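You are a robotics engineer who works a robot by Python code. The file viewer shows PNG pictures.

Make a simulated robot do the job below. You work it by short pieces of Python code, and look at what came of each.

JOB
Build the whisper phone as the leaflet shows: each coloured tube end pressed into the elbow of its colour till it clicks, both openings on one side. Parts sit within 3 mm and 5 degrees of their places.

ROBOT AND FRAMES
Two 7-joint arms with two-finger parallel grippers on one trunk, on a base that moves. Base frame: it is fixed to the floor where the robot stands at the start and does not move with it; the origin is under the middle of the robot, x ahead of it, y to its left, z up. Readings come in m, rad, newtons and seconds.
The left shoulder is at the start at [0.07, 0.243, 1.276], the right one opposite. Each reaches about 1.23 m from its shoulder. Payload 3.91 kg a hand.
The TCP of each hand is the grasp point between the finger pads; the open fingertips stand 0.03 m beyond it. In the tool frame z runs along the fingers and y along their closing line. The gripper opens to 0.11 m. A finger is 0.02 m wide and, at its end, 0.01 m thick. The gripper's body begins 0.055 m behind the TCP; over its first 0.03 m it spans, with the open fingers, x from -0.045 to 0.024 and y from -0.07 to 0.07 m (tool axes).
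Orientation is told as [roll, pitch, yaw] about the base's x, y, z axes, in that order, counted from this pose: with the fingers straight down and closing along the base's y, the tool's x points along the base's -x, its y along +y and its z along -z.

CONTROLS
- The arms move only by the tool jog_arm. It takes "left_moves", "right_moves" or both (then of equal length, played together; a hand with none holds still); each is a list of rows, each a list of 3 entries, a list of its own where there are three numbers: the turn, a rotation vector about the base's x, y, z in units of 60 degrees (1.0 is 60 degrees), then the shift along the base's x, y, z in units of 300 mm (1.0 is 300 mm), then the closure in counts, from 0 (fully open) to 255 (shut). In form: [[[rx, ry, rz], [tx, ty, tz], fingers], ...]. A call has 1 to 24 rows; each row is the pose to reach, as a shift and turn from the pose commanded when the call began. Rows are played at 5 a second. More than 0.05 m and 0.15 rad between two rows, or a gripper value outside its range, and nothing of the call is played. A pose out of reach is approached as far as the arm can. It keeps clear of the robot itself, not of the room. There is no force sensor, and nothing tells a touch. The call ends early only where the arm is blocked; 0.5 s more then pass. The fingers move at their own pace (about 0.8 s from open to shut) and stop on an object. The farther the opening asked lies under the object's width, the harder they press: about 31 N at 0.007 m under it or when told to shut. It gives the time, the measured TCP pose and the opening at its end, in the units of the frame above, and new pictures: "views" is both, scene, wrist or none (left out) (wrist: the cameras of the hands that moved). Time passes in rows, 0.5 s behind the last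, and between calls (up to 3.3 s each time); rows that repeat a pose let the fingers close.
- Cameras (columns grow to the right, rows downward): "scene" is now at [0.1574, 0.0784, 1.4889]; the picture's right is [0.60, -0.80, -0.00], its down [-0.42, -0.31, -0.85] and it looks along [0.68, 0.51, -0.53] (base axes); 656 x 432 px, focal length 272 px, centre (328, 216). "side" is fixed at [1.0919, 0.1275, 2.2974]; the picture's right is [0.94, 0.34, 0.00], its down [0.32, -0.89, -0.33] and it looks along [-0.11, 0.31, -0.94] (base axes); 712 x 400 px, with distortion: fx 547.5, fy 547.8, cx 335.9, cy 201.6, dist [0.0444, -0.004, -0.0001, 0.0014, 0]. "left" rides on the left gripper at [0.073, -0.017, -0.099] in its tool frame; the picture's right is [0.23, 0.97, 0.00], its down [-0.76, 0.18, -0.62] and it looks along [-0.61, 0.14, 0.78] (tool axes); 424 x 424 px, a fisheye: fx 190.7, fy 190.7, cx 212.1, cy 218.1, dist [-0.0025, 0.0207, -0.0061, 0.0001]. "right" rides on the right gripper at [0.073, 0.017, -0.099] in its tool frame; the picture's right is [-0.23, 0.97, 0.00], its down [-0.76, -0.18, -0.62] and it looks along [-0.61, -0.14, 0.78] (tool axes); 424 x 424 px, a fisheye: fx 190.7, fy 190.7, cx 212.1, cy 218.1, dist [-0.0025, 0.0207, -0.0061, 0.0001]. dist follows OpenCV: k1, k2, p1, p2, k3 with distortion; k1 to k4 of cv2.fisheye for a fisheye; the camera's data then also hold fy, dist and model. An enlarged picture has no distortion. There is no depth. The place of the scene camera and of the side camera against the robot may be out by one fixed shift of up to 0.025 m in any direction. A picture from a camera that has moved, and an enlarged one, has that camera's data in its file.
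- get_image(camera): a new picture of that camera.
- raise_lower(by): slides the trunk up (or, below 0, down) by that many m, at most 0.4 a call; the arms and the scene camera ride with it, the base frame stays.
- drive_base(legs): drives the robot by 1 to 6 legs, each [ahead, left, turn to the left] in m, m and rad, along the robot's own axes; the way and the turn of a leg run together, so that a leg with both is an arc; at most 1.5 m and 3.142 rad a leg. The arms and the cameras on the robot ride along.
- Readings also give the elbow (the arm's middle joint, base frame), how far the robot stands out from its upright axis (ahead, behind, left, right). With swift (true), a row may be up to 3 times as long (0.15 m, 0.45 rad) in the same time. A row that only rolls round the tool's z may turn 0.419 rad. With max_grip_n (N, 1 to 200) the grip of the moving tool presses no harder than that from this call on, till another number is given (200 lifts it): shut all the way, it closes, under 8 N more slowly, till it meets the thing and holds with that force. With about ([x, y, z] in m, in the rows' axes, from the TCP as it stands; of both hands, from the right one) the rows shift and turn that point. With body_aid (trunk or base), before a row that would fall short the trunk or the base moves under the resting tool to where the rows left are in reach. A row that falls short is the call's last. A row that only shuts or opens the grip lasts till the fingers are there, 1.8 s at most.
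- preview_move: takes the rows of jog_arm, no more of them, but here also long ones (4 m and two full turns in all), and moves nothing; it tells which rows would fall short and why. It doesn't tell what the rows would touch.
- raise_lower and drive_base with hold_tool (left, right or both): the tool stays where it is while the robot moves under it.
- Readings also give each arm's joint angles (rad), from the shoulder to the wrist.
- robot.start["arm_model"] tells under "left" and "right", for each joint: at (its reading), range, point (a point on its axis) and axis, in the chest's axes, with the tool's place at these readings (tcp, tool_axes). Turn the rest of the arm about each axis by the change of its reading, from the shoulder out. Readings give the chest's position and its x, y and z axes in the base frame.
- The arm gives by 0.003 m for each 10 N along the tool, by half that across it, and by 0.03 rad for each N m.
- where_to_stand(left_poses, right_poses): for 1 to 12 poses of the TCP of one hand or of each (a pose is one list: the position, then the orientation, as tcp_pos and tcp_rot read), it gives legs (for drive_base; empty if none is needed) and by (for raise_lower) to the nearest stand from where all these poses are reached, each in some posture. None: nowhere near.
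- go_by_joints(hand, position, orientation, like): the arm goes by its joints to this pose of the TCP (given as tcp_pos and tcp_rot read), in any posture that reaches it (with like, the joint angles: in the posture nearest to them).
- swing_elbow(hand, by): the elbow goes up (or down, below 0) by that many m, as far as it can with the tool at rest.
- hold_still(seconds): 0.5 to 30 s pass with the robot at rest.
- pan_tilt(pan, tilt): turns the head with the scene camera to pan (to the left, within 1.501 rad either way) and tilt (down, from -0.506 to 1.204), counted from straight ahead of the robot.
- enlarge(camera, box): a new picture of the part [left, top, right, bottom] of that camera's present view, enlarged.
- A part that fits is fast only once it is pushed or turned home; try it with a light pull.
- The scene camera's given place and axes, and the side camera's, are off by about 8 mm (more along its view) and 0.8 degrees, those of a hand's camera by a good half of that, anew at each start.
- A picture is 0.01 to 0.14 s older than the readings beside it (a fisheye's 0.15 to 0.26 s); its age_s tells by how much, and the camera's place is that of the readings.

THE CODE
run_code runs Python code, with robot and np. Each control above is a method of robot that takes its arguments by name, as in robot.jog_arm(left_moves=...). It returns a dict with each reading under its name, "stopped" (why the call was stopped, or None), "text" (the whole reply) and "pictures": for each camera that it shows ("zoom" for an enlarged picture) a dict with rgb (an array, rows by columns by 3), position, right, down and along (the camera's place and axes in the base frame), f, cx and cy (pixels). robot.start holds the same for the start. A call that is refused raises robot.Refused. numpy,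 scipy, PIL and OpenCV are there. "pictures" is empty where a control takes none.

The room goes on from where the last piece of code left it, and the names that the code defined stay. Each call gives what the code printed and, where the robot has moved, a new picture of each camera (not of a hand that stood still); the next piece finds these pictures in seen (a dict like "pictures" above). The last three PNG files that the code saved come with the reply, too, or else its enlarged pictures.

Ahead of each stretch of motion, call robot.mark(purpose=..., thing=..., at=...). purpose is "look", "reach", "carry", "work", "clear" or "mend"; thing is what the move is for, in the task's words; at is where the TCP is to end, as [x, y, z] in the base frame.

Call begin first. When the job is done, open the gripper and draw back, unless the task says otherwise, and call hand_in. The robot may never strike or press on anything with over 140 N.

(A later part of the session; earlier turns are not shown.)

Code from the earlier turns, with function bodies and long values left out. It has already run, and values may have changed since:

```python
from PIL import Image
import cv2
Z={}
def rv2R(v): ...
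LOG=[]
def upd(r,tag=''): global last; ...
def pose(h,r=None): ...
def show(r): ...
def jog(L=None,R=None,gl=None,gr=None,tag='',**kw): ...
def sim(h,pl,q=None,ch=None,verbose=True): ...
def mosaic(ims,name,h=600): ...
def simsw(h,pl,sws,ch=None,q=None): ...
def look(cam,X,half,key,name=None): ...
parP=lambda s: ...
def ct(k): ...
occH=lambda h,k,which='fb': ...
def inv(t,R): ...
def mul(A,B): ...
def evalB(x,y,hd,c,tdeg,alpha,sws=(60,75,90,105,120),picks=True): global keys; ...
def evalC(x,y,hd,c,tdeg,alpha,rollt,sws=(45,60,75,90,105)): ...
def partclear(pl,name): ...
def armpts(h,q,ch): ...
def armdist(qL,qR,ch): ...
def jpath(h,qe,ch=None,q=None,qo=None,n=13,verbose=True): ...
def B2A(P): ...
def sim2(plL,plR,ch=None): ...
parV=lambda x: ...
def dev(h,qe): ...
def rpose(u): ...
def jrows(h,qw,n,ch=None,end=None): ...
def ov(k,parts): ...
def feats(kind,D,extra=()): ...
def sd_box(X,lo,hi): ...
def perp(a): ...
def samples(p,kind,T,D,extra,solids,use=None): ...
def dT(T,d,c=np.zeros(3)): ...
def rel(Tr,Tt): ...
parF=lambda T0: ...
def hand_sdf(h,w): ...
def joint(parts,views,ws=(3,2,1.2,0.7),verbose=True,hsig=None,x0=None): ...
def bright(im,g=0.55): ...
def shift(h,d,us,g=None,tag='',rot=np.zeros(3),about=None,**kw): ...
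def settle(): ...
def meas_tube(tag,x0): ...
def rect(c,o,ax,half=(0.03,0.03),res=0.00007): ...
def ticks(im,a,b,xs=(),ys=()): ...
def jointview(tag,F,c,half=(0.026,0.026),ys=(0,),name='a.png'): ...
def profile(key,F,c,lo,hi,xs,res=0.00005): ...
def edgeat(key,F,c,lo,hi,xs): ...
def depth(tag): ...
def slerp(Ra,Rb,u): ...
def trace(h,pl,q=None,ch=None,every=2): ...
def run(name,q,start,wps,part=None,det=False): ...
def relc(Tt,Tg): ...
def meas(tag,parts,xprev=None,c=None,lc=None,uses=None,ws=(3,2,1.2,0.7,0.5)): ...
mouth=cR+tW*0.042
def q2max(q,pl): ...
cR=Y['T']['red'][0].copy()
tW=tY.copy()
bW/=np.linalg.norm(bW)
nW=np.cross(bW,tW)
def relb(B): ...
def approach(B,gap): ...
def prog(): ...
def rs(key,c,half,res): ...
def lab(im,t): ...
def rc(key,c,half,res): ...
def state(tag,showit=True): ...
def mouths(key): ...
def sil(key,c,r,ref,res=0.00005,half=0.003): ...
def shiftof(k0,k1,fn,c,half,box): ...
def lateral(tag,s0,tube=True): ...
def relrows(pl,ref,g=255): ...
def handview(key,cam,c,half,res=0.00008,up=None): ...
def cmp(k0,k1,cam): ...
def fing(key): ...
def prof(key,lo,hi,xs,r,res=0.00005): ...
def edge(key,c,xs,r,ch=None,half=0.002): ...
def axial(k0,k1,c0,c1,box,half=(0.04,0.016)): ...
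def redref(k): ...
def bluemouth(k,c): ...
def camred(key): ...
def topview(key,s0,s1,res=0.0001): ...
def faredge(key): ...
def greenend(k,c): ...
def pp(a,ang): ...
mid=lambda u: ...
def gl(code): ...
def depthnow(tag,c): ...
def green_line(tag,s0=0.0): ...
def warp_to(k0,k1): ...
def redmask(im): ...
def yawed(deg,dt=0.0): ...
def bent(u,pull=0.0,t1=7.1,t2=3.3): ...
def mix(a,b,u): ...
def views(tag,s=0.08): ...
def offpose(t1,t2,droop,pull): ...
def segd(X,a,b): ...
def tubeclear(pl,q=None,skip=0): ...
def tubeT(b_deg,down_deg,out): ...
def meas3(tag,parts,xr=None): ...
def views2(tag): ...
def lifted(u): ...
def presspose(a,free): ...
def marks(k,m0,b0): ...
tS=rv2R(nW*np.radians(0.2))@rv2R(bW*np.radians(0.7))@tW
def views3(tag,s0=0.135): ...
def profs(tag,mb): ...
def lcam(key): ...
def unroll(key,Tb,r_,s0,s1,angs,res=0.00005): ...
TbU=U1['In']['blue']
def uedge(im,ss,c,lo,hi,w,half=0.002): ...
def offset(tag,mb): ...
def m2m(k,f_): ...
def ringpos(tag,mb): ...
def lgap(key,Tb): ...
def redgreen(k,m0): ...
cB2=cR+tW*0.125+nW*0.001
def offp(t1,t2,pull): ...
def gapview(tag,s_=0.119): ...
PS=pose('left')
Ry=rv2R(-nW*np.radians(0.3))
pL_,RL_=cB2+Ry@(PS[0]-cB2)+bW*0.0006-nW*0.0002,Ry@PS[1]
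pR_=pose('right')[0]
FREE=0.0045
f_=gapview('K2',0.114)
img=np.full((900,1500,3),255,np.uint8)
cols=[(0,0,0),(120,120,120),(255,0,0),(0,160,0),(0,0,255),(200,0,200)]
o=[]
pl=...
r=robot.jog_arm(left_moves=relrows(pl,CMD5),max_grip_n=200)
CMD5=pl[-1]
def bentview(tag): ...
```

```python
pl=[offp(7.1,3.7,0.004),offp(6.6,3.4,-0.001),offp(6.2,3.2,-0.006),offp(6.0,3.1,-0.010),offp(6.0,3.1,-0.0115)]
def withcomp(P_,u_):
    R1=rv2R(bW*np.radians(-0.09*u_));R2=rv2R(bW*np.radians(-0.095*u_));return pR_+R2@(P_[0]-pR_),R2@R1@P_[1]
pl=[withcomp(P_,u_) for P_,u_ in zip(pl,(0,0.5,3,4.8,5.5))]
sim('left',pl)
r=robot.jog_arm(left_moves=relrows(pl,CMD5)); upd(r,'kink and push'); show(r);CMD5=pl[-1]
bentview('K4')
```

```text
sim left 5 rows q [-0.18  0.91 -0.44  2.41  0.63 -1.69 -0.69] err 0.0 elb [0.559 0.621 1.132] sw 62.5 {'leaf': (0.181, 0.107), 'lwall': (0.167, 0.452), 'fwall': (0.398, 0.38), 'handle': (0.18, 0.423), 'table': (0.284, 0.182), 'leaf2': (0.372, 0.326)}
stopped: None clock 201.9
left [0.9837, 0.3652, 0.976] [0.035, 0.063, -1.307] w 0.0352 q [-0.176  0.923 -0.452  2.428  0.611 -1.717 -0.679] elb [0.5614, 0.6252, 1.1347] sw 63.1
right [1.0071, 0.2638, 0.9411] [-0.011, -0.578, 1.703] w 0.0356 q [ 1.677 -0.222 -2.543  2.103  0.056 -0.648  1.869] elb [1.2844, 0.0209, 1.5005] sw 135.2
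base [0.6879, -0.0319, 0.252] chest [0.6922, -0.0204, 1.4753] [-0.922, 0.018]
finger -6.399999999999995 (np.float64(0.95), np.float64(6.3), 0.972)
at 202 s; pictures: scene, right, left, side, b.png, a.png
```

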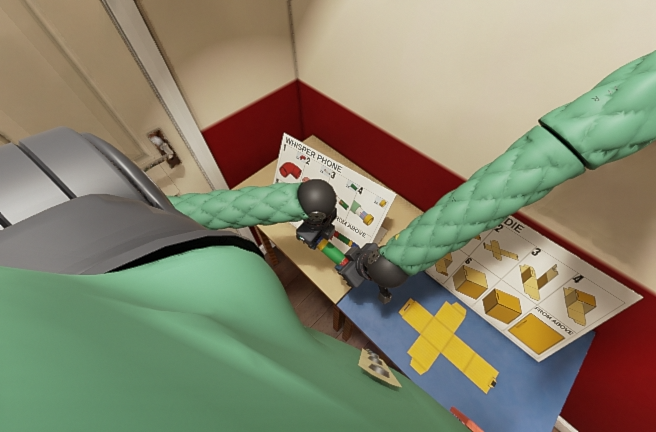

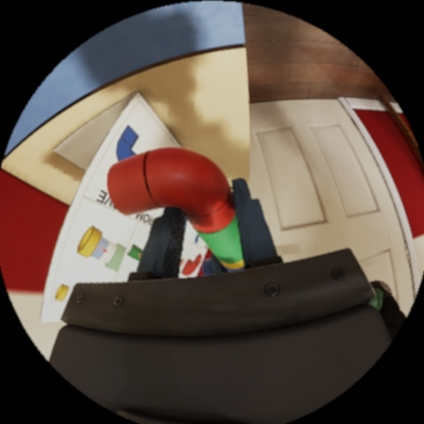

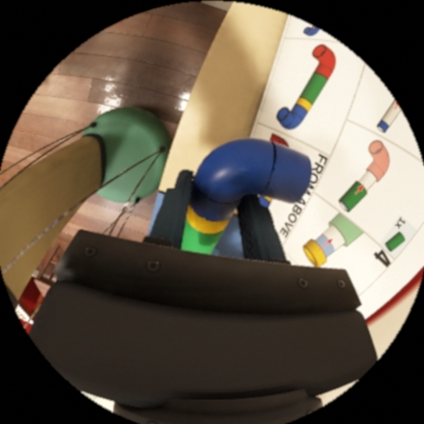

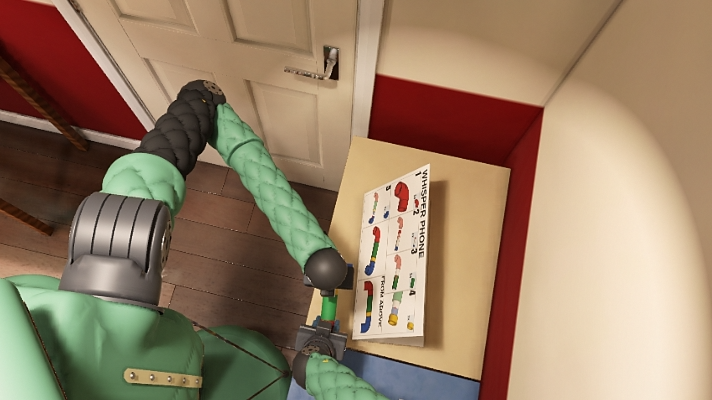

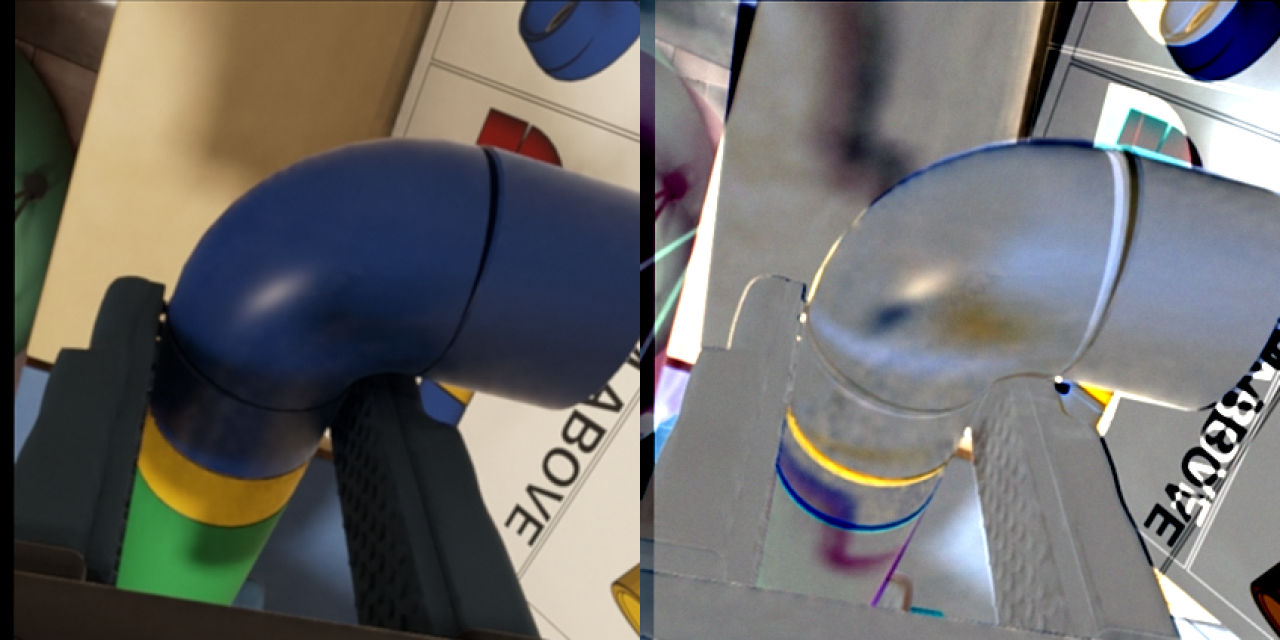

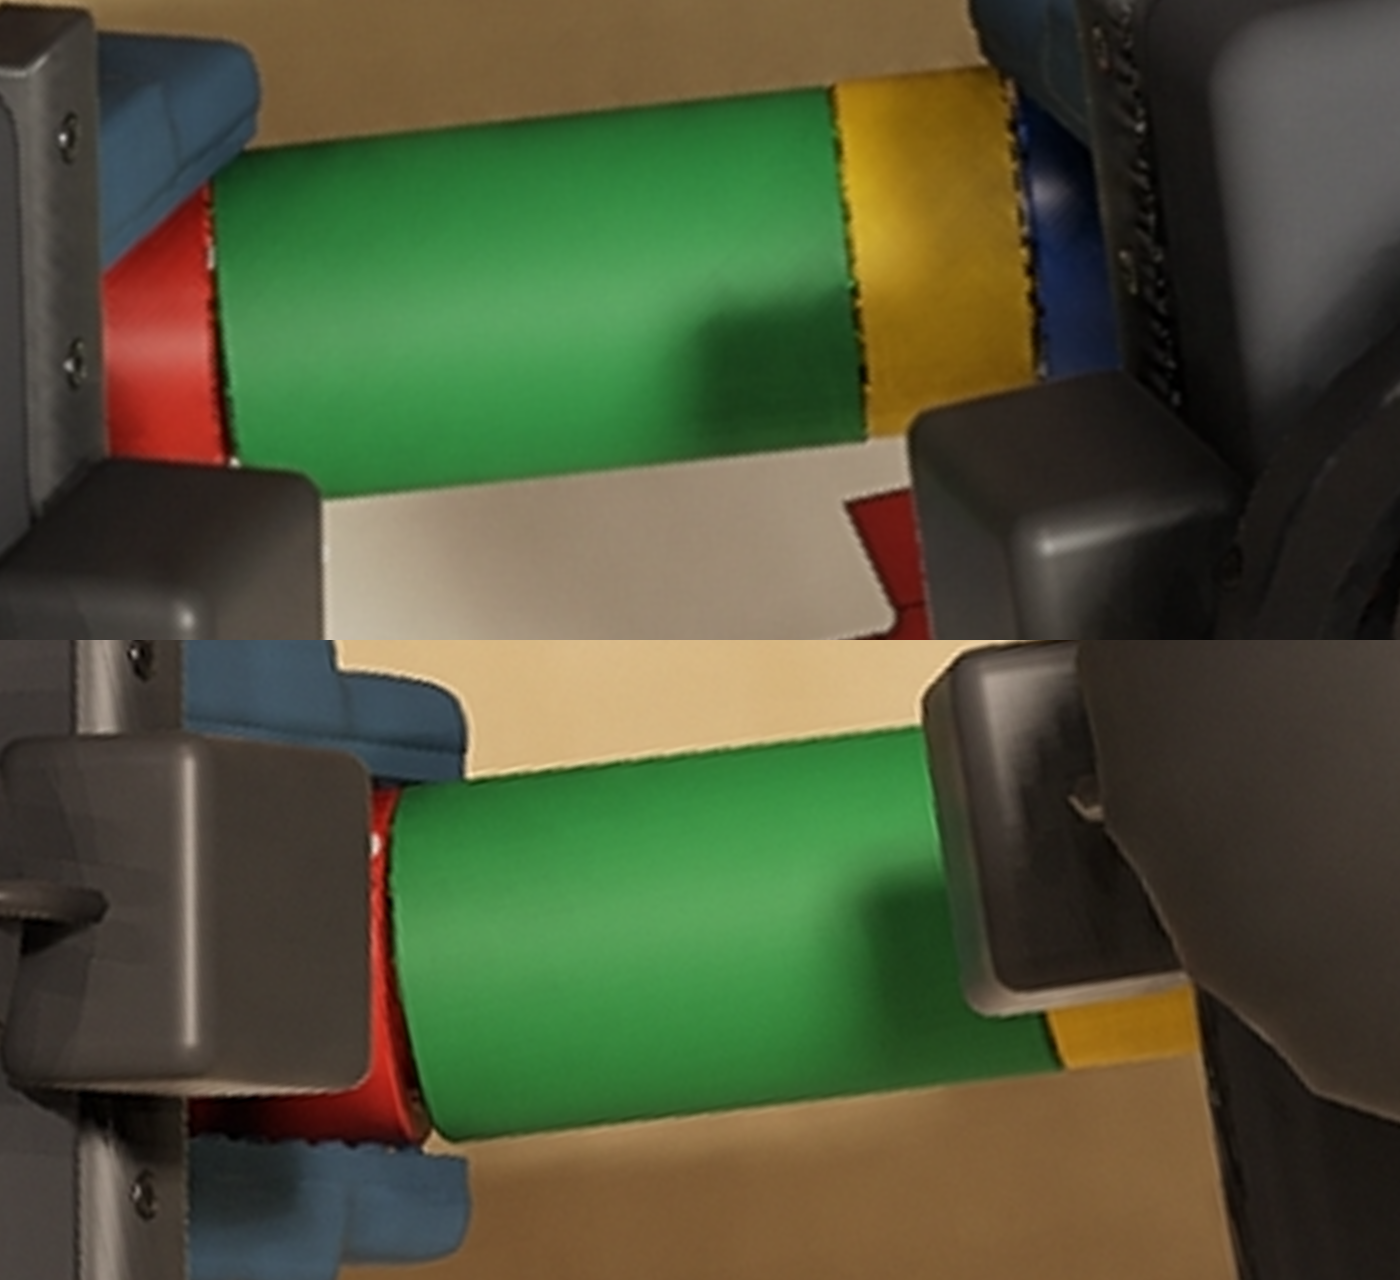

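```python
pl=[withcomp(offp(4.6,2.0,-0.008),4),withcomp(offp(2.6,0.6,-0.007),3.4),withcomp(offp(1.0,-0.2,-0.009),4.4),withcomp(offp(0.6,-0.3,-0.014),6.7),withcomp(offp(0.6,-0.3,-0.019),9),withcomp(offp(0.6,-0.3,-0.0225),10.5),withcomp(offp(0.6,-0.3,-0.0225),10.5)]
sim('left',pl)
r=robot.jog_arm(left_moves=relrows(pl,CMD5)); upd(r,'push limit'); show(r);CMD5=pl[-1]
bentview('K5')
look('right',mouth-tW*0.033+bW*0.012,0.06,'rK5');w2=warp_to('rU7','rK5');d2=np.clip(128+2*(w2.astype(float)-Z['rU7']['rgb']),0,255).astype(np.uint8);mosaic([w2,d2],'c.png',640)
print(lgap('lK5',TbU),lgap('lK4',TbU))
```

```text
sim left 7 rows q [-0.11  0.91 -0.5   2.38  0.68 -1.71 -0.81] err 0.0 elb [0.581 0.624 1.128] sw 62.1 {'leaf': (0.168, 0.098), 'lwall': (0.168, 0.461), 'fwall': (0.381, 0.371), 'handle': (0.166, 0.429), 'table': (0.281, 0.18), 'leaf2': (0.356, 0.308)}
stopped: None clock 203.4
left [0.9935, 0.3569, 0.9712] [0.0, 0.053, -1.442] w 0.035 q [-0.108  0.916 -0.506  2.405  0.651 -1.735 -0.791] elb [0.5821, 0.6257, 1.1285] sw 62.4
right [1.0053, 0.2637, 0.9422] [-0.005, -0.576, 1.689] w 0.0348 q [ 1.677 -0.22  -2.543  2.108  0.061 -0.651  1.873] elb [1.2855, 0.0201, 1.5016] sw 135.1
base [0.6879, -0.0319, 0.252] chest [0.6926, -0.0203, 1.4753] [-0.922, 0.018]
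finger -7.349999999999995 (np.float64(0.25), np.float64(7.7), 0.989)
(np.float64(38.05), np.float64(38.65), np.float64(56.07)) (np.float64(39.75), np.float64(40.1), np.float64(57.45))
at 203 s; pictures: scene, left, side, b.png, a.png, c.png
```

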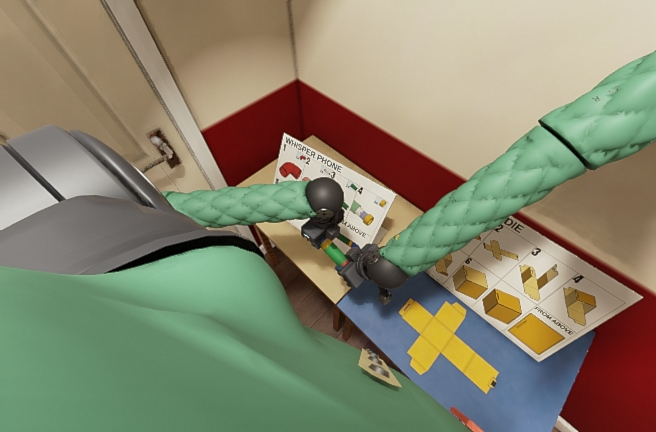

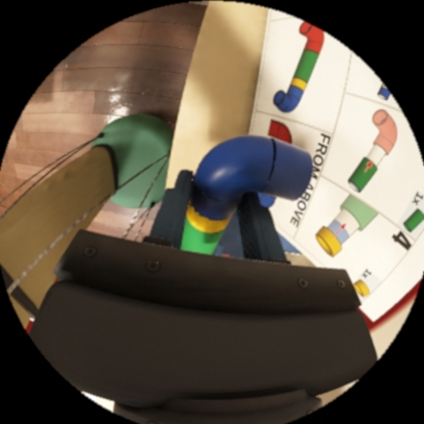

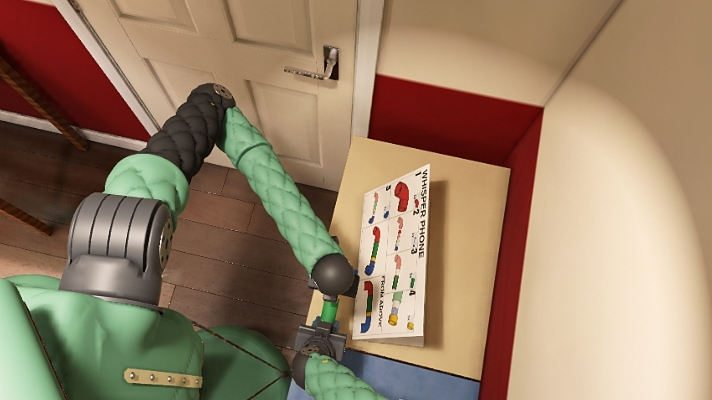

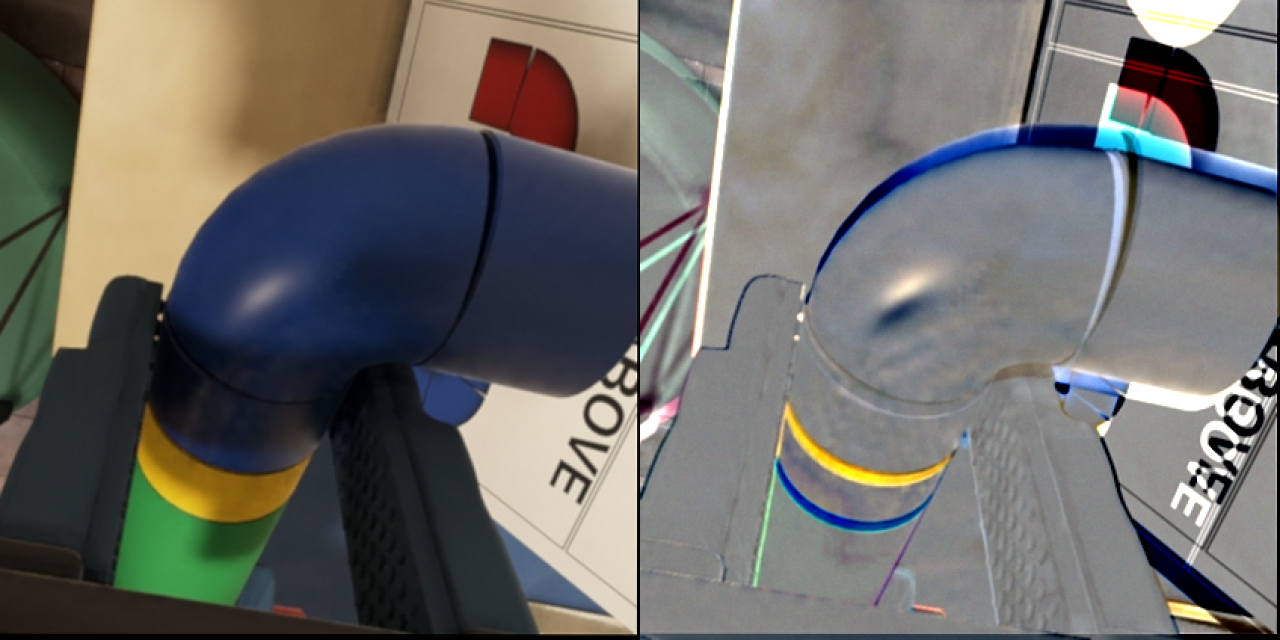

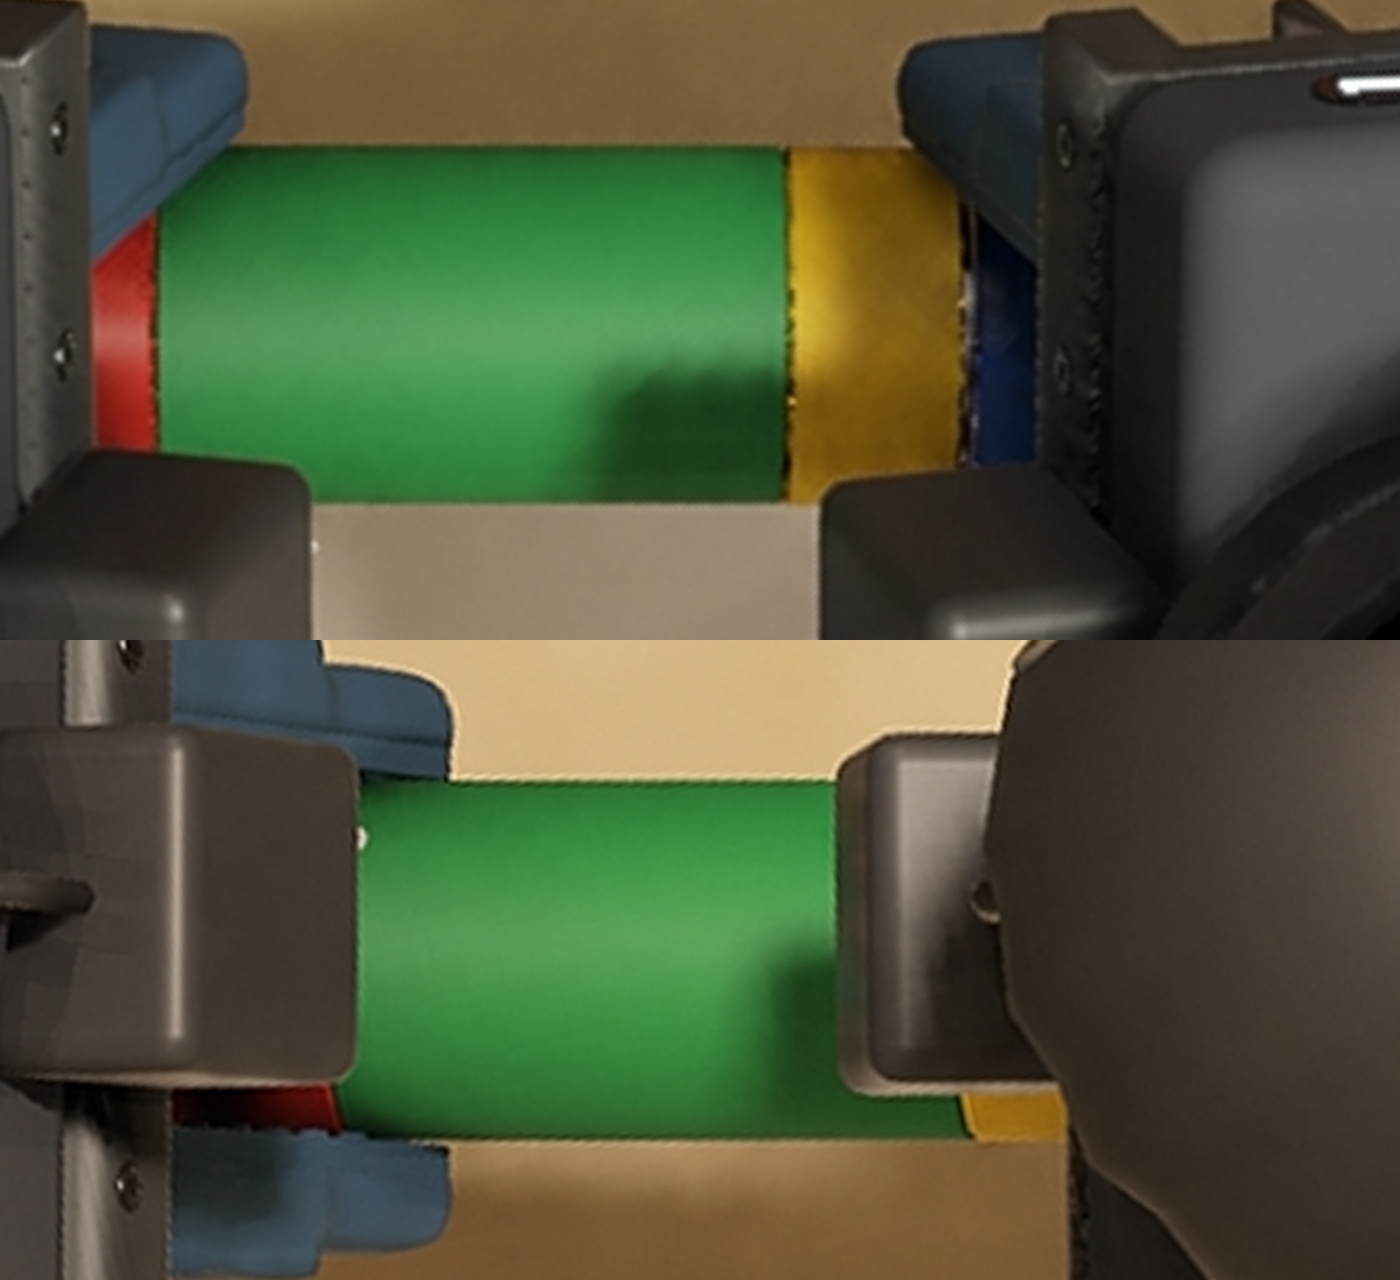

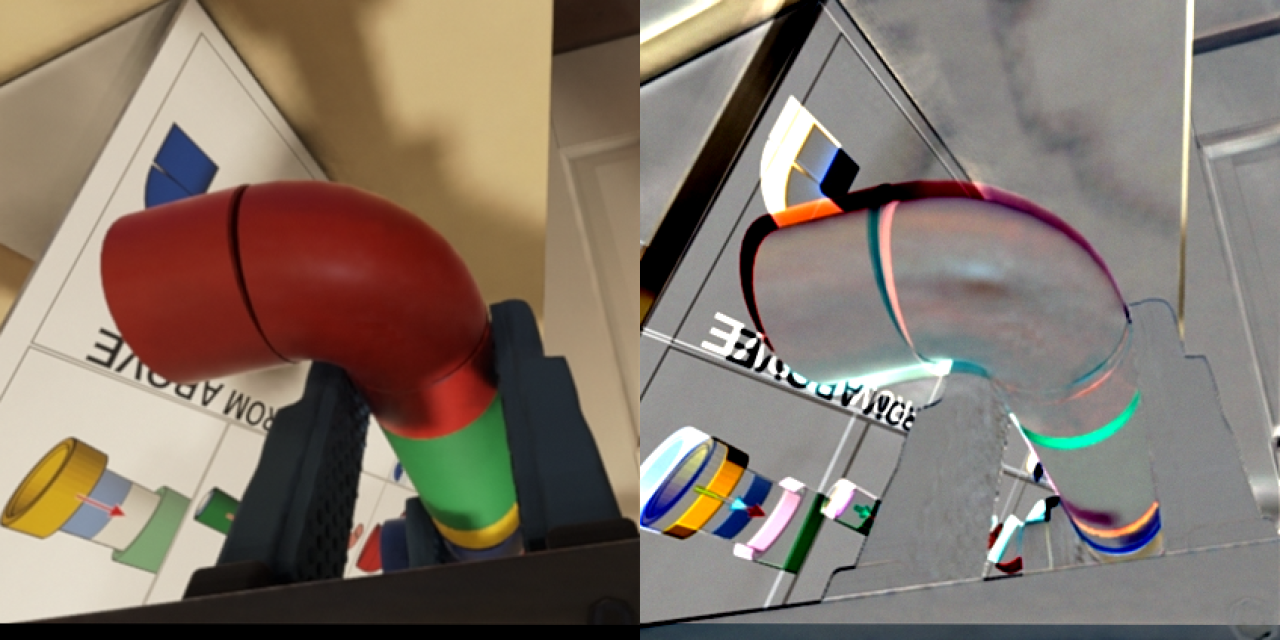

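```python
import linecache
ks=sorted([k for k in linecache.cache if k.startswith('code') and k[4:].isdigit()],key=lambda k:int(k[4:]))
print(LOG[-1][1].keys())
def gp(d,h):
    for k in d:
        if h in k and 'tcp_pos' in k: return np.array(d[k])
    if h in d: return np.array(d[h]['tcp_pos'])
for i,(t,d) in enumerate(LOG):
    try:
        l=gp(d,'left');r_=gp(d,'right')
        print(i,t,round(d.get('time',d.get('t',0)),1) if ('time' in d or 't' in d) else '', np.round(1e3*np.array([(l-cR)@tW,(l-cR)@bW,(l-cR)@nW]),1), np.round(1e3*(r_-cR)@tW,1))
    except Exception as e: print(i,t,e)
```

```text
dict_keys(['stopped', 'text', 'clock', 'left_tcp_pos', 'left_tcp_rot', 'left_width', 'left_joint angles', 'left_elbow', 'right_tcp_pos', 'right_tcp_rot', 'right_width', 'right_joint angles', 'right_elbow', "left joints allow a turn about the tool's z of", 'trunk travel left (down, up)', 'robot x, y, heading', 'stands out', 'chest position', 'chest axes', 'head pan, tilt'])
0 tuck  [ 520.5 -489.5   29.1] -78.0
1 tuckj  [  82.5 -388.3  -13.1] -78.7
2 rpre  [  81.7 -388.3  -12.7] -235.3
3 swing  [  81.5 -388.3  -12.6] -235.4
4 raise  [ 141.  -388.6  178.6] -176.2
5 drive  [ 474.9 -169.4   77.4] 415.4
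6 rdown1  [ 475.2 -168.2   77.1] 361.0
7 rdown2  [ 475.3 -168.2   77.2] 302.2
8 hold  [ 475.2 -168.1   77.1] 302.2
9 grasp red  [ 475.2 -168.1   77.1] 292.8
10 hold  [ 475.2 -168.2   77.1] 292.8
11 lift red  [ 475.2 -168.4   77.1] 435.2
12 to tube  [ 485.4  -14.7 -133.9] 225.8
13 hold  [ 485.5  -14.8 -134. ] 225.7
14 grasp tube  [ 466.3  -11.6 -204.6] 225.6
15 hold  [ 466.5  -11.6 -204.6] 225.6
16 flip  [ 466.2  -11.6 -204.8] 206.2
17 tube carry  [ 316.  -348.9  -46.4] 206.3
18 turn  [166.2  -1.5   0.3] 23.6
19 head  [166.7  -1.8   0.1] 24.0
20 tube near  [143.3   1.3   0.4] 24.0
21 hold  [143.3   1.3   0.4] 24.0
22 press tube  [118.3   1.5   0.4] 22.2
23 hold  [118.3   1.5   0.4] 22.1
24 press more  [116.4   2.    0.6] 20.3
25 hold  [116.3   2.    0.5] 20.3
26 pull  [119.1   0.4  -0.1] 24.2
27 hold  [119.3   0.6  -0.1] 24.4
28 to green  [ 487.4  335.1 -115.9] 23.6
29 swing  [ 485.9  334.5 -117.4] 23.7
30 hold  [ 485.7  334.4 -117.4] 23.7
31 grasp green  [ 445.6  356.6 -234.5] 23.8
32 hold  [ 445.6  356.4 -234.6] 23.7
33 green carry  [216.8   0.1  -0.3] 23.7
34 hold  [216.9  -0.   -0.3] 23.7
35 swing  [216.7   0.1   0. ] 23.6
36 hold  [216.7   0.2  -0.3] 23.7
37 slide green  [102.   -0.9   0.5] 23.0
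38 hold  [102.1  -1.    0.6] 23.2
39 to ring  [ 492.7  200.8 -222.9] 23.7
40 hold  [ 493.   200.9 -222.8] 23.7
41 grasp ring  [ 471.5  193.8 -274.1] 23.7
42 hold  [ 471.5  193.8 -274.1] 23.7
43 ring carry  [187.    0.2   0.4] 23.7
44 hold  [187.1   0.    0.1] 23.7
45 slide ring  [135.6  -0.5  -0.7] 23.5
46 hold  [135.4  -0.7  -0.9] 23.4
47 to blue  [ 478.3   64.6 -215.7] 23.7
48 hold  [ 478.3   64.5 -216. ] 23.7
49 grasp blue  [ 462.4   69.4 -269.4] 23.7
50 hold  [ 462.5   69.4 -269.5] 23.7
51 blue carry  [172.4   1.2  20.9] 23.8
52 hold  [172.1   0.7  21.5] 23.5
53 blue near  [160.1  -1.6  20.6] 23.7
54 hold  [160.3  -1.4  20.6] 23.7
55 press blue 1  [144.9  -1.4  20.2] 23.6
56 press blue 2  [131.2   0.5  19.6] 19.3
57 pull blue  [139.5  -1.3  19.5] 23.2
58 mend 1  [135.7  -0.7  20.4] 23.1
59 mend 2  [133.6  -1.1  20.6] 21.8
60 pull 2  [137.6  -0.5  19.6] 24.0
61 mend 3  [130.   -0.6  19.4] 17.9
62 pull 3  [137.6  -1.   19.6] 23.9
63 draw out  [157.8  -2.2  20.4] 23.3
64 align  [156.9   0.9  17.7] 23.4
65 insert again  [141.6   1.2  17.4] 23.3
66 press again  [132.8   0.9  19.9] 21.0
67 pull 4  [139.5  -0.1  17.7] 23.5
68 press 5  [130.1   1.8  18. ] 18.0
69 ease  [136.7   0.6  17.2] 23.5
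70 pull 5  [136.6   0.2  17.8] 23.6
71 draw out 2  [158.8   0.1  17.5] 23.6
72 press 6  [130.7  -0.   17.2] 18.0
73 ease 2  [136.4  -1.   17.3] 24.4
74 pull 6  [137.5  -0.4  16.9] 24.5
75 gentle 1  [137.4   0.   16.4] 24.1
76 pull 7  [137.9  -1.8  17.8] 24.6
77 gentle 2  [134.9   0.9  18.8] 23.2
78 pull 8  [137.9   0.1  18.7] 23.9
79 gentle 3  [132.9   0.3  18.5] 20.2
80 let go blue  [135.2   1.4  19.1] 23.8
81 hold  [135.2   1.4  19.2] 23.8
82 regrip and out  [157.5  -0.   17.6] 23.9
83 in to detent  [139.3  -0.2  19.3] 23.9
84 creep  [133.8  -0.2  19.1] 20.9
85 press X  [126.9   1.6  17.3] 15.3
86 ease X  [134.6   1.3  18.5] 23.1
87 pull X  [137.1   0.7  17.6] 23.0
88 rock blue  [136.4  -1.4  17.8] 24.3
89 draw blue  [142.8  -2.4  17.3] 23.5
90 press hard  [119.    2.8  16.9] 12.4
91 bend  [131.8 -11.5  20.5] 22.4
92 blue off 1  [144.6  -5.3  14.2] 23.2
93 blue down  [ 200.3  -30.7 -189. ] 23.2
94 grip tube  [135.1  -2.4  15.2] 23.2
95 press tube 2  [127.3  -0.4  21.3] 19.0
96 pull tube 2  [133.7  -0.1  20.7] 24.8
97 grasp blue 2  [ 202.8  -31.6 -189.4] 24.0
98 blue carry 2  [155.3  -1.   24.1] 24.1
99 blue near 2  [156.3  -1.3  23.6] 24.0
100 blue near 3  [155.7  -1.9  22.2] 24.0
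101 blue near 4  [150.8  -0.6  20.2] 24.0
102 blue on  [139.5   0.4  23.1] 23.9
103 press blue 3  [128.6   1.   22.2] 20.1
104 pull blue 3  [133.4  -0.7  21.1] 23.0
105 rock free 2  [136.1  -0.1  22. ] 23.6
106 press soft  [128.9   0.4  21.7] 20.3
107 bind and draw  [136.2 -15.3  21.1] 26.5
108 kink and push  [126.7  -9.8  21.4] 17.6
109 push limit  [116.3  -1.   19.5] 18.0
at 203 s; pictures: none, as the robot has not moved
```

```python
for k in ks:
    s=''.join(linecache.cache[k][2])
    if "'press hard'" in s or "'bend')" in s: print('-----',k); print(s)
bentview('K6')
look('right',mouth-tW*0.02+bW*0.0,0.06,'rK6')
mosaic([Z['lK6']['rgb'],Z['rK6']['rgb']],'c.png',700)
print(lgap('lK6',TbU))
```

```text
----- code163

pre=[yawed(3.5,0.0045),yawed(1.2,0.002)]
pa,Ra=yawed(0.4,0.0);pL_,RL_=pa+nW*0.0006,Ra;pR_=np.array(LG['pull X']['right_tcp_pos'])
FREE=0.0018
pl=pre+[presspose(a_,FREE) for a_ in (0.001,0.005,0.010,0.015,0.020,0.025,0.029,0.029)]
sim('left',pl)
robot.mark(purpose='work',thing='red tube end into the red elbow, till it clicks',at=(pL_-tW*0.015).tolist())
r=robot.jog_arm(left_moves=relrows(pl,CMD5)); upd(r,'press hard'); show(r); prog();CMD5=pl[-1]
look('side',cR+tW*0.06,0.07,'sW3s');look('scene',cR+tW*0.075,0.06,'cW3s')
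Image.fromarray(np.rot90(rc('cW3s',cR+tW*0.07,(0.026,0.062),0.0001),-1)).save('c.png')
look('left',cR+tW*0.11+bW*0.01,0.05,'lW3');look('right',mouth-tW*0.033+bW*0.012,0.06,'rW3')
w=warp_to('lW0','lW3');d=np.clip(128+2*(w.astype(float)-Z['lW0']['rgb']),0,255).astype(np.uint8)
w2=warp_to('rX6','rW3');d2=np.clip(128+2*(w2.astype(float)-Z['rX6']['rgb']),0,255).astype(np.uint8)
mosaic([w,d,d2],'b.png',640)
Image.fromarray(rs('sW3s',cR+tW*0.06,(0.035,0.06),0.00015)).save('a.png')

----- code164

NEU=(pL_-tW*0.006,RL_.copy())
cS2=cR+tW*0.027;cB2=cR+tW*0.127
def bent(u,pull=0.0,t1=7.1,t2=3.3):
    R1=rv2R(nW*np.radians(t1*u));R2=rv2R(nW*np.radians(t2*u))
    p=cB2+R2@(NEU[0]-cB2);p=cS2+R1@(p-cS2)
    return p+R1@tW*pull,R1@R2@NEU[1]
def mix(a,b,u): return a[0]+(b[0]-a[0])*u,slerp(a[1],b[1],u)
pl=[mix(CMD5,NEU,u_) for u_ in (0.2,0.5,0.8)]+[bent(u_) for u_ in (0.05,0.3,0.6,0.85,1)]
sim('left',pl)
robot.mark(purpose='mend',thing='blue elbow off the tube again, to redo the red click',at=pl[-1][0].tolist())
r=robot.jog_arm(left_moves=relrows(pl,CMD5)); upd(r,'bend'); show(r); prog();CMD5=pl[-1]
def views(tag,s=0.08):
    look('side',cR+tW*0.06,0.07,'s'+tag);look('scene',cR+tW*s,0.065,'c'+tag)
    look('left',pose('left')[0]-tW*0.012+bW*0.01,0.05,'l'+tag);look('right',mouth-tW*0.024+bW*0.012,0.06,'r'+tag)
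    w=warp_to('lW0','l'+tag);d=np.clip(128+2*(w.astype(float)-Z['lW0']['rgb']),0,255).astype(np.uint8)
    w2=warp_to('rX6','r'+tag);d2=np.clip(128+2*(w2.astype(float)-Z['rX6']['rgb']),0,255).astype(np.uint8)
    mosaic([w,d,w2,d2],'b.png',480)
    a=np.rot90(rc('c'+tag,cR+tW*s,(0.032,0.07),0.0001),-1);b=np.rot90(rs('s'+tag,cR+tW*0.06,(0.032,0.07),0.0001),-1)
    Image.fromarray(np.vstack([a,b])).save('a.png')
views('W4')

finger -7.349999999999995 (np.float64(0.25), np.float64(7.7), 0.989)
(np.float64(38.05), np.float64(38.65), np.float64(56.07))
at 203 s; pictures: b.png, a.png, c.png
```

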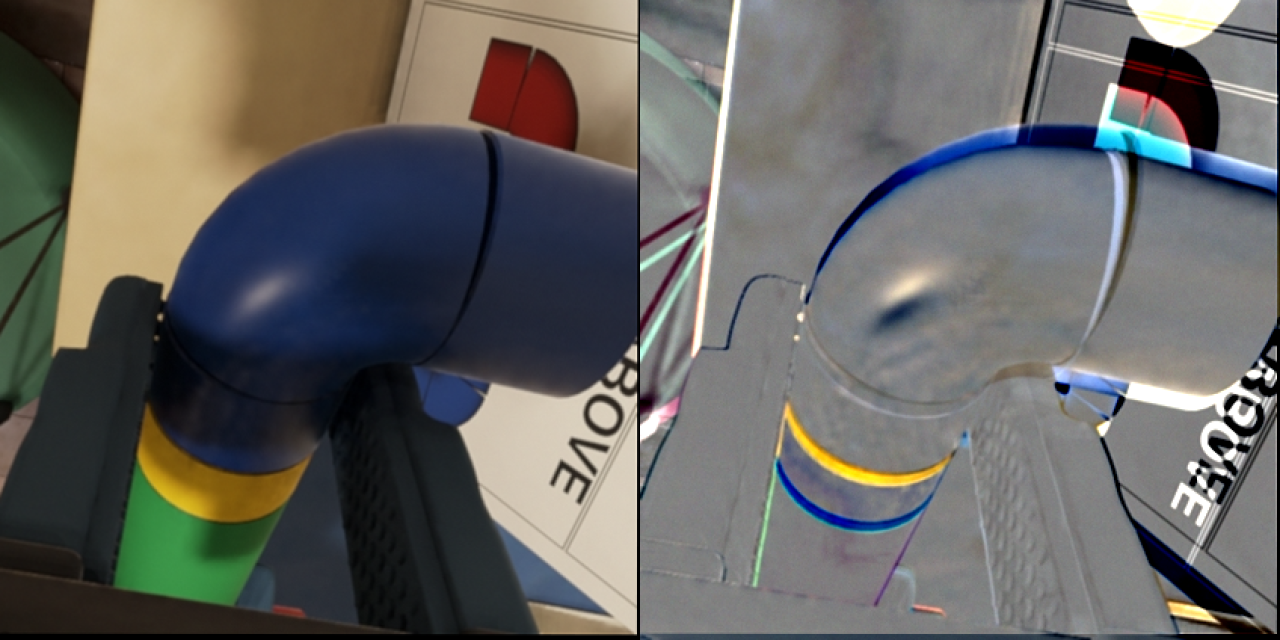

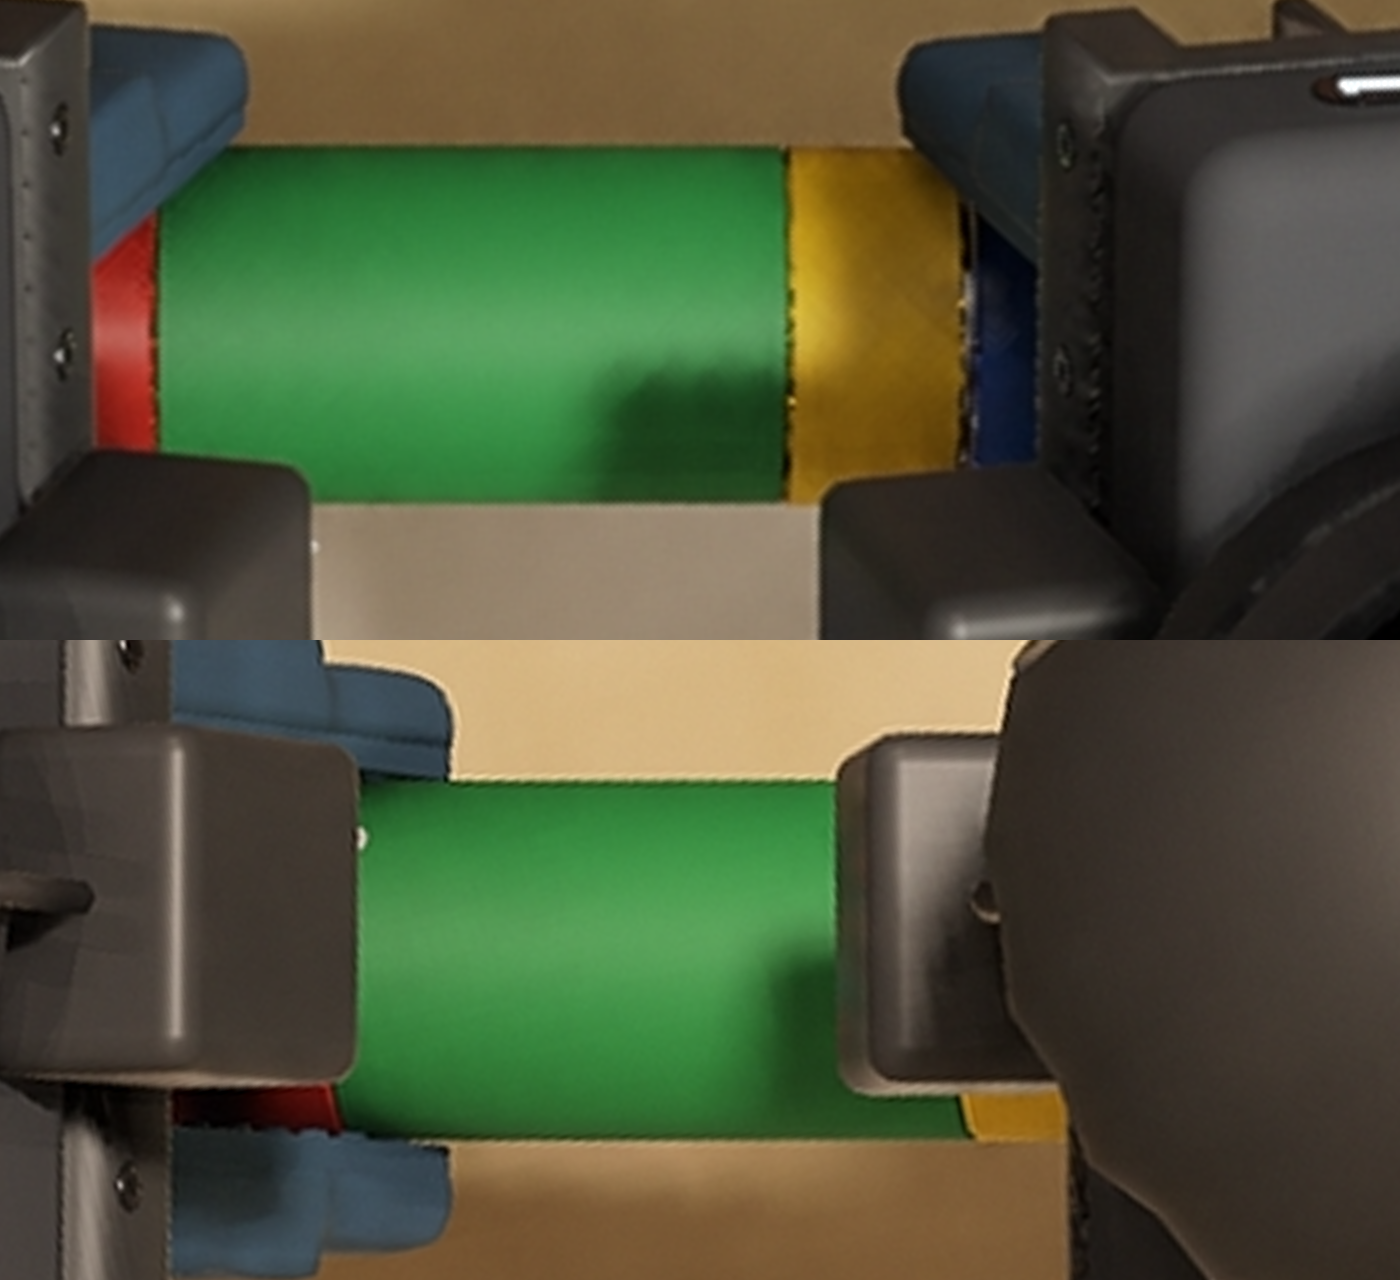

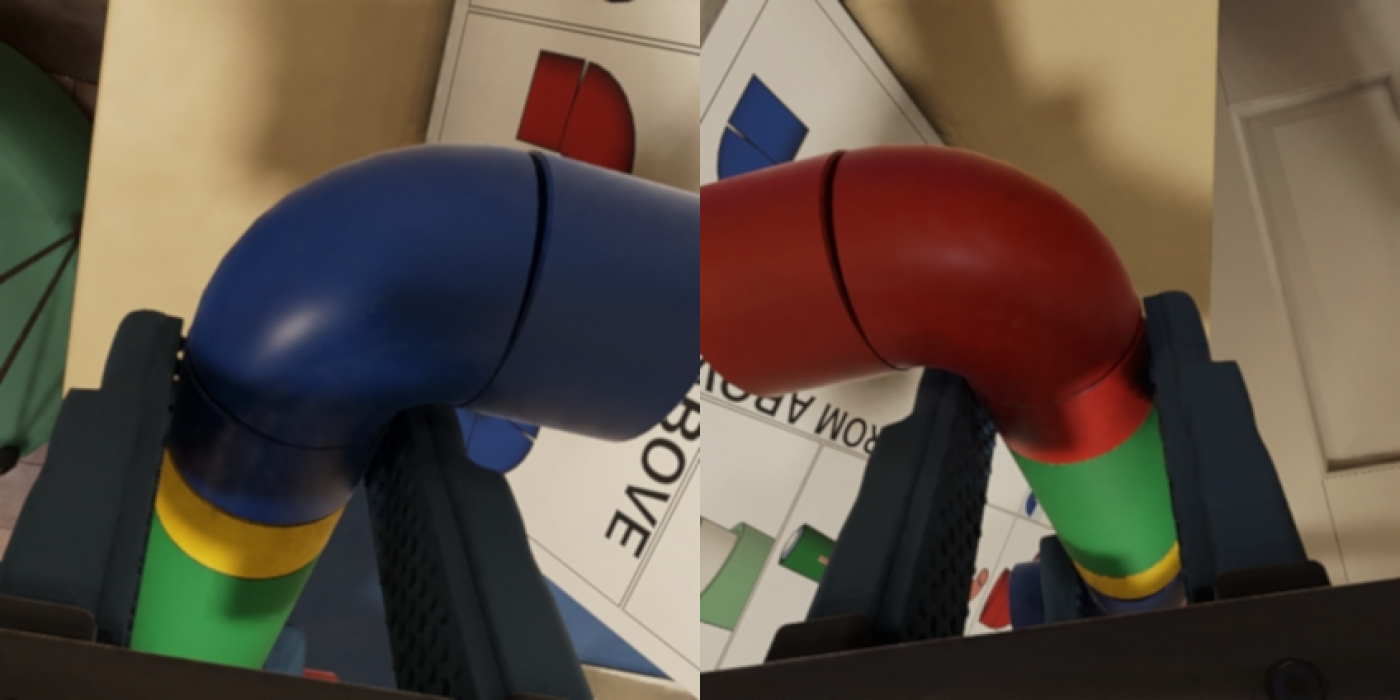

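```python
o=[]
for k in ('cX5s','cX6s','cW3s','cW4','cjU5','cjU6','cjU7','cjK2','cK5'):
    im=np.rot90(rc(k,cR+tW*0.07,(0.005,0.055),0.00007),-1).copy()
    o.append(lab(bright(im,0.7),k))
Image.fromarray(np.vstack(o)).save('a.png')
```

```text
at 203 s; pictures: a.png
```

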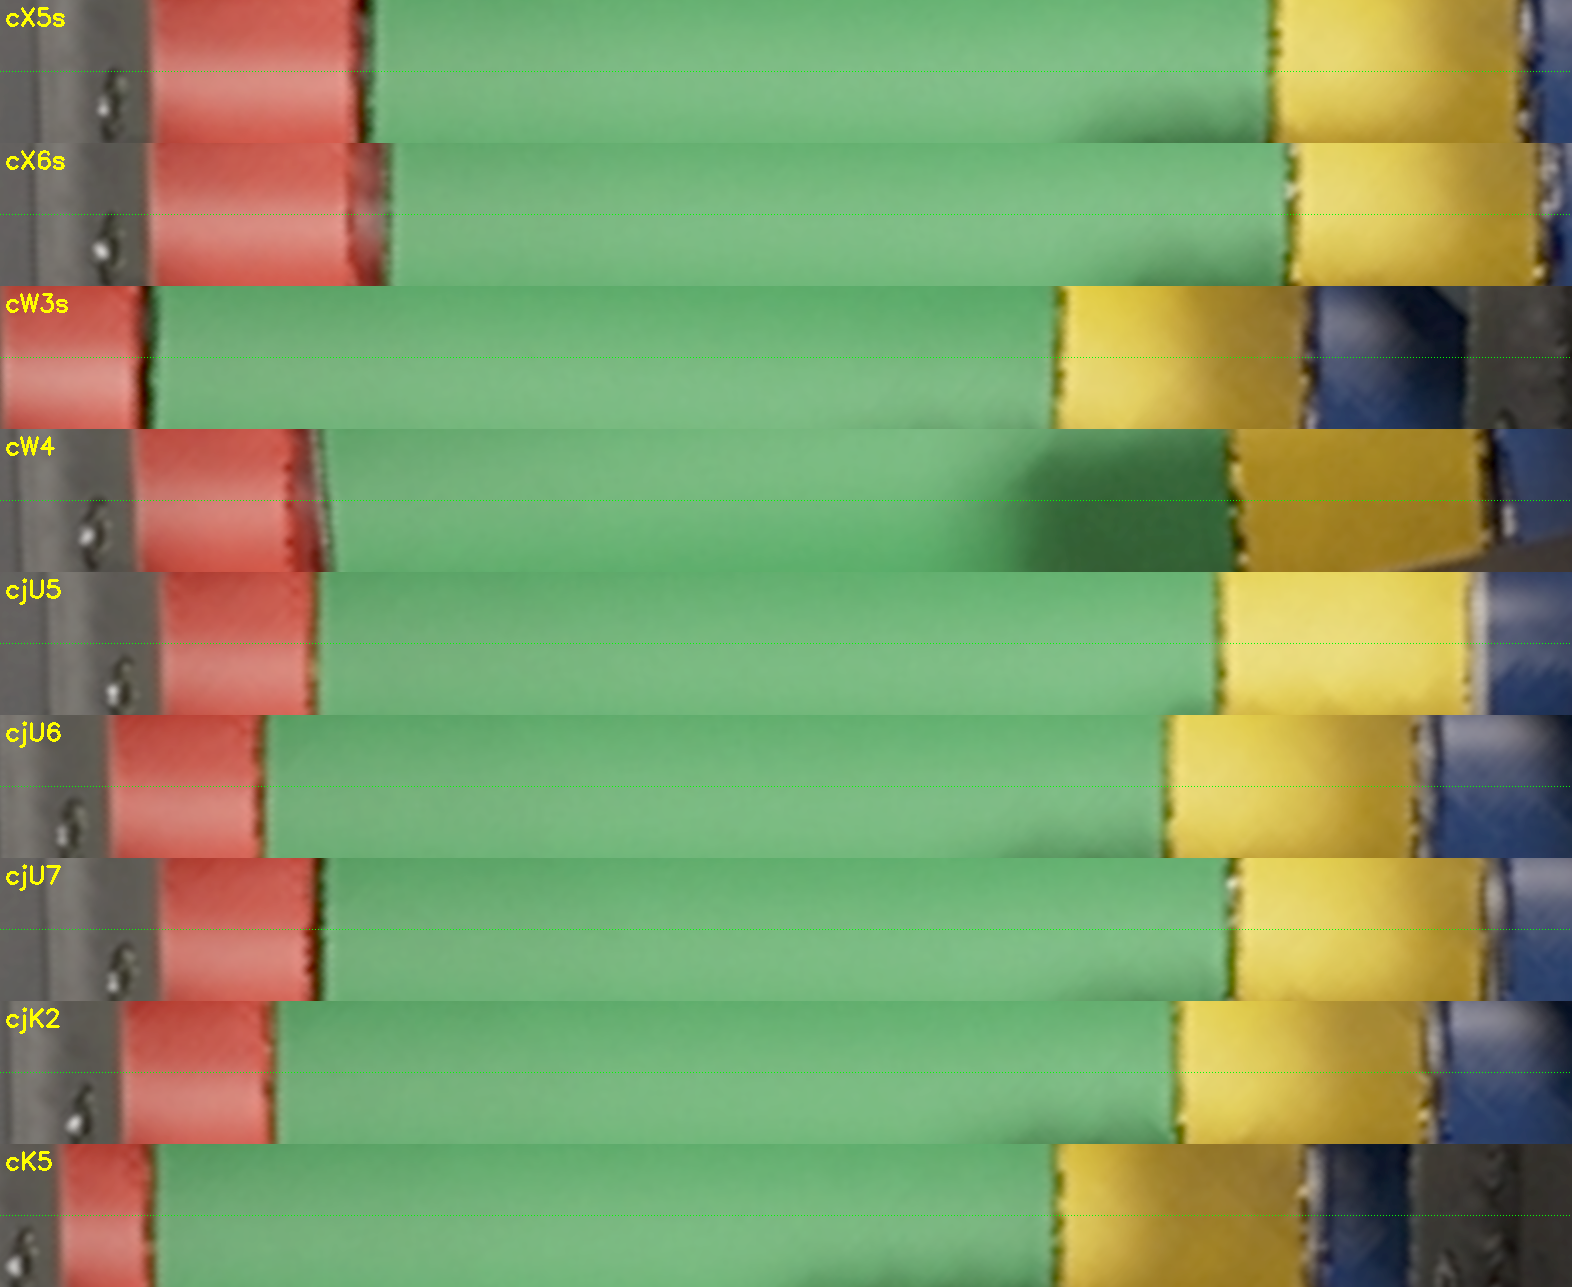

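```python
pl=[withcomp(offp(0.6,-0.3,-0.027),10.8),withcomp(offp(0.6,-0.3,-0.031),11.3)]
sim('left',pl)
robot.mark(purpose='mend',thing='red tube end pressed home through the blue elbow',at=pl[-1][0].tolist())
r=robot.jog_arm(left_moves=relrows(pl,CMD5)); upd(r,'push on'); show(r);CMD5=pl[-1]
print('right t',(pose('right')[0]-cR)@tW*1e3,'left t',(pose('left')[0]-cR)@tW*1e3)
bentview('K7')
look('right',mouth-tW*0.02,0.06,'rK7')
o=[]
for k in ('cW3s','cK5','cK7'):
    im=np.rot90(rc(k,cR+tW*0.06,(0.008,0.055),0.00007),-1).copy()
    o.append(lab(bright(im,0.7),k))
Image.fromarray(np.vstack(o)).save('c.png')
```

```text
sim left 2 rows q [-0.1   0.89 -0.51  2.38  0.67 -1.71 -0.8 ] err 0.0 elb [0.584 0.62  1.121] sw 60.9 {'leaf': (0.168, 0.097), 'lwall': (0.178, 0.492), 'fwall': (0.381, 0.371), 'handle': (0.167, 0.444), 'table': (0.278, 0.178), 'leaf2': (0.351, 0.301)}
stopped: None clock 204.3
left [0.996, 0.3497, 0.9698] [-0.002, 0.053, -1.443] w 0.0348 q [-0.106  0.895 -0.517  2.4    0.635 -1.745 -0.794] elb [0.5829, 0.6156, 1.1232] sw 60.8
right [1.0054, 0.264, 0.942] [-0.003, -0.575, 1.691] w 0.0348 q [ 1.676 -0.222 -2.543  2.105  0.059 -0.651  1.873] elb [1.2873, 0.0193, 1.5008] sw 135.1
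base [0.6879, -0.0319, 0.252] chest [0.6929, -0.0209, 1.4762] [-0.922, 0.018]
right t 18.232305248048032 left t 108.80601427387926
finger -7.349999999999995 (np.float64(0.15), np.float64(7.5), 0.99)
at 204 s; pictures: scene, left, side, b.png, a.png, c.png
```

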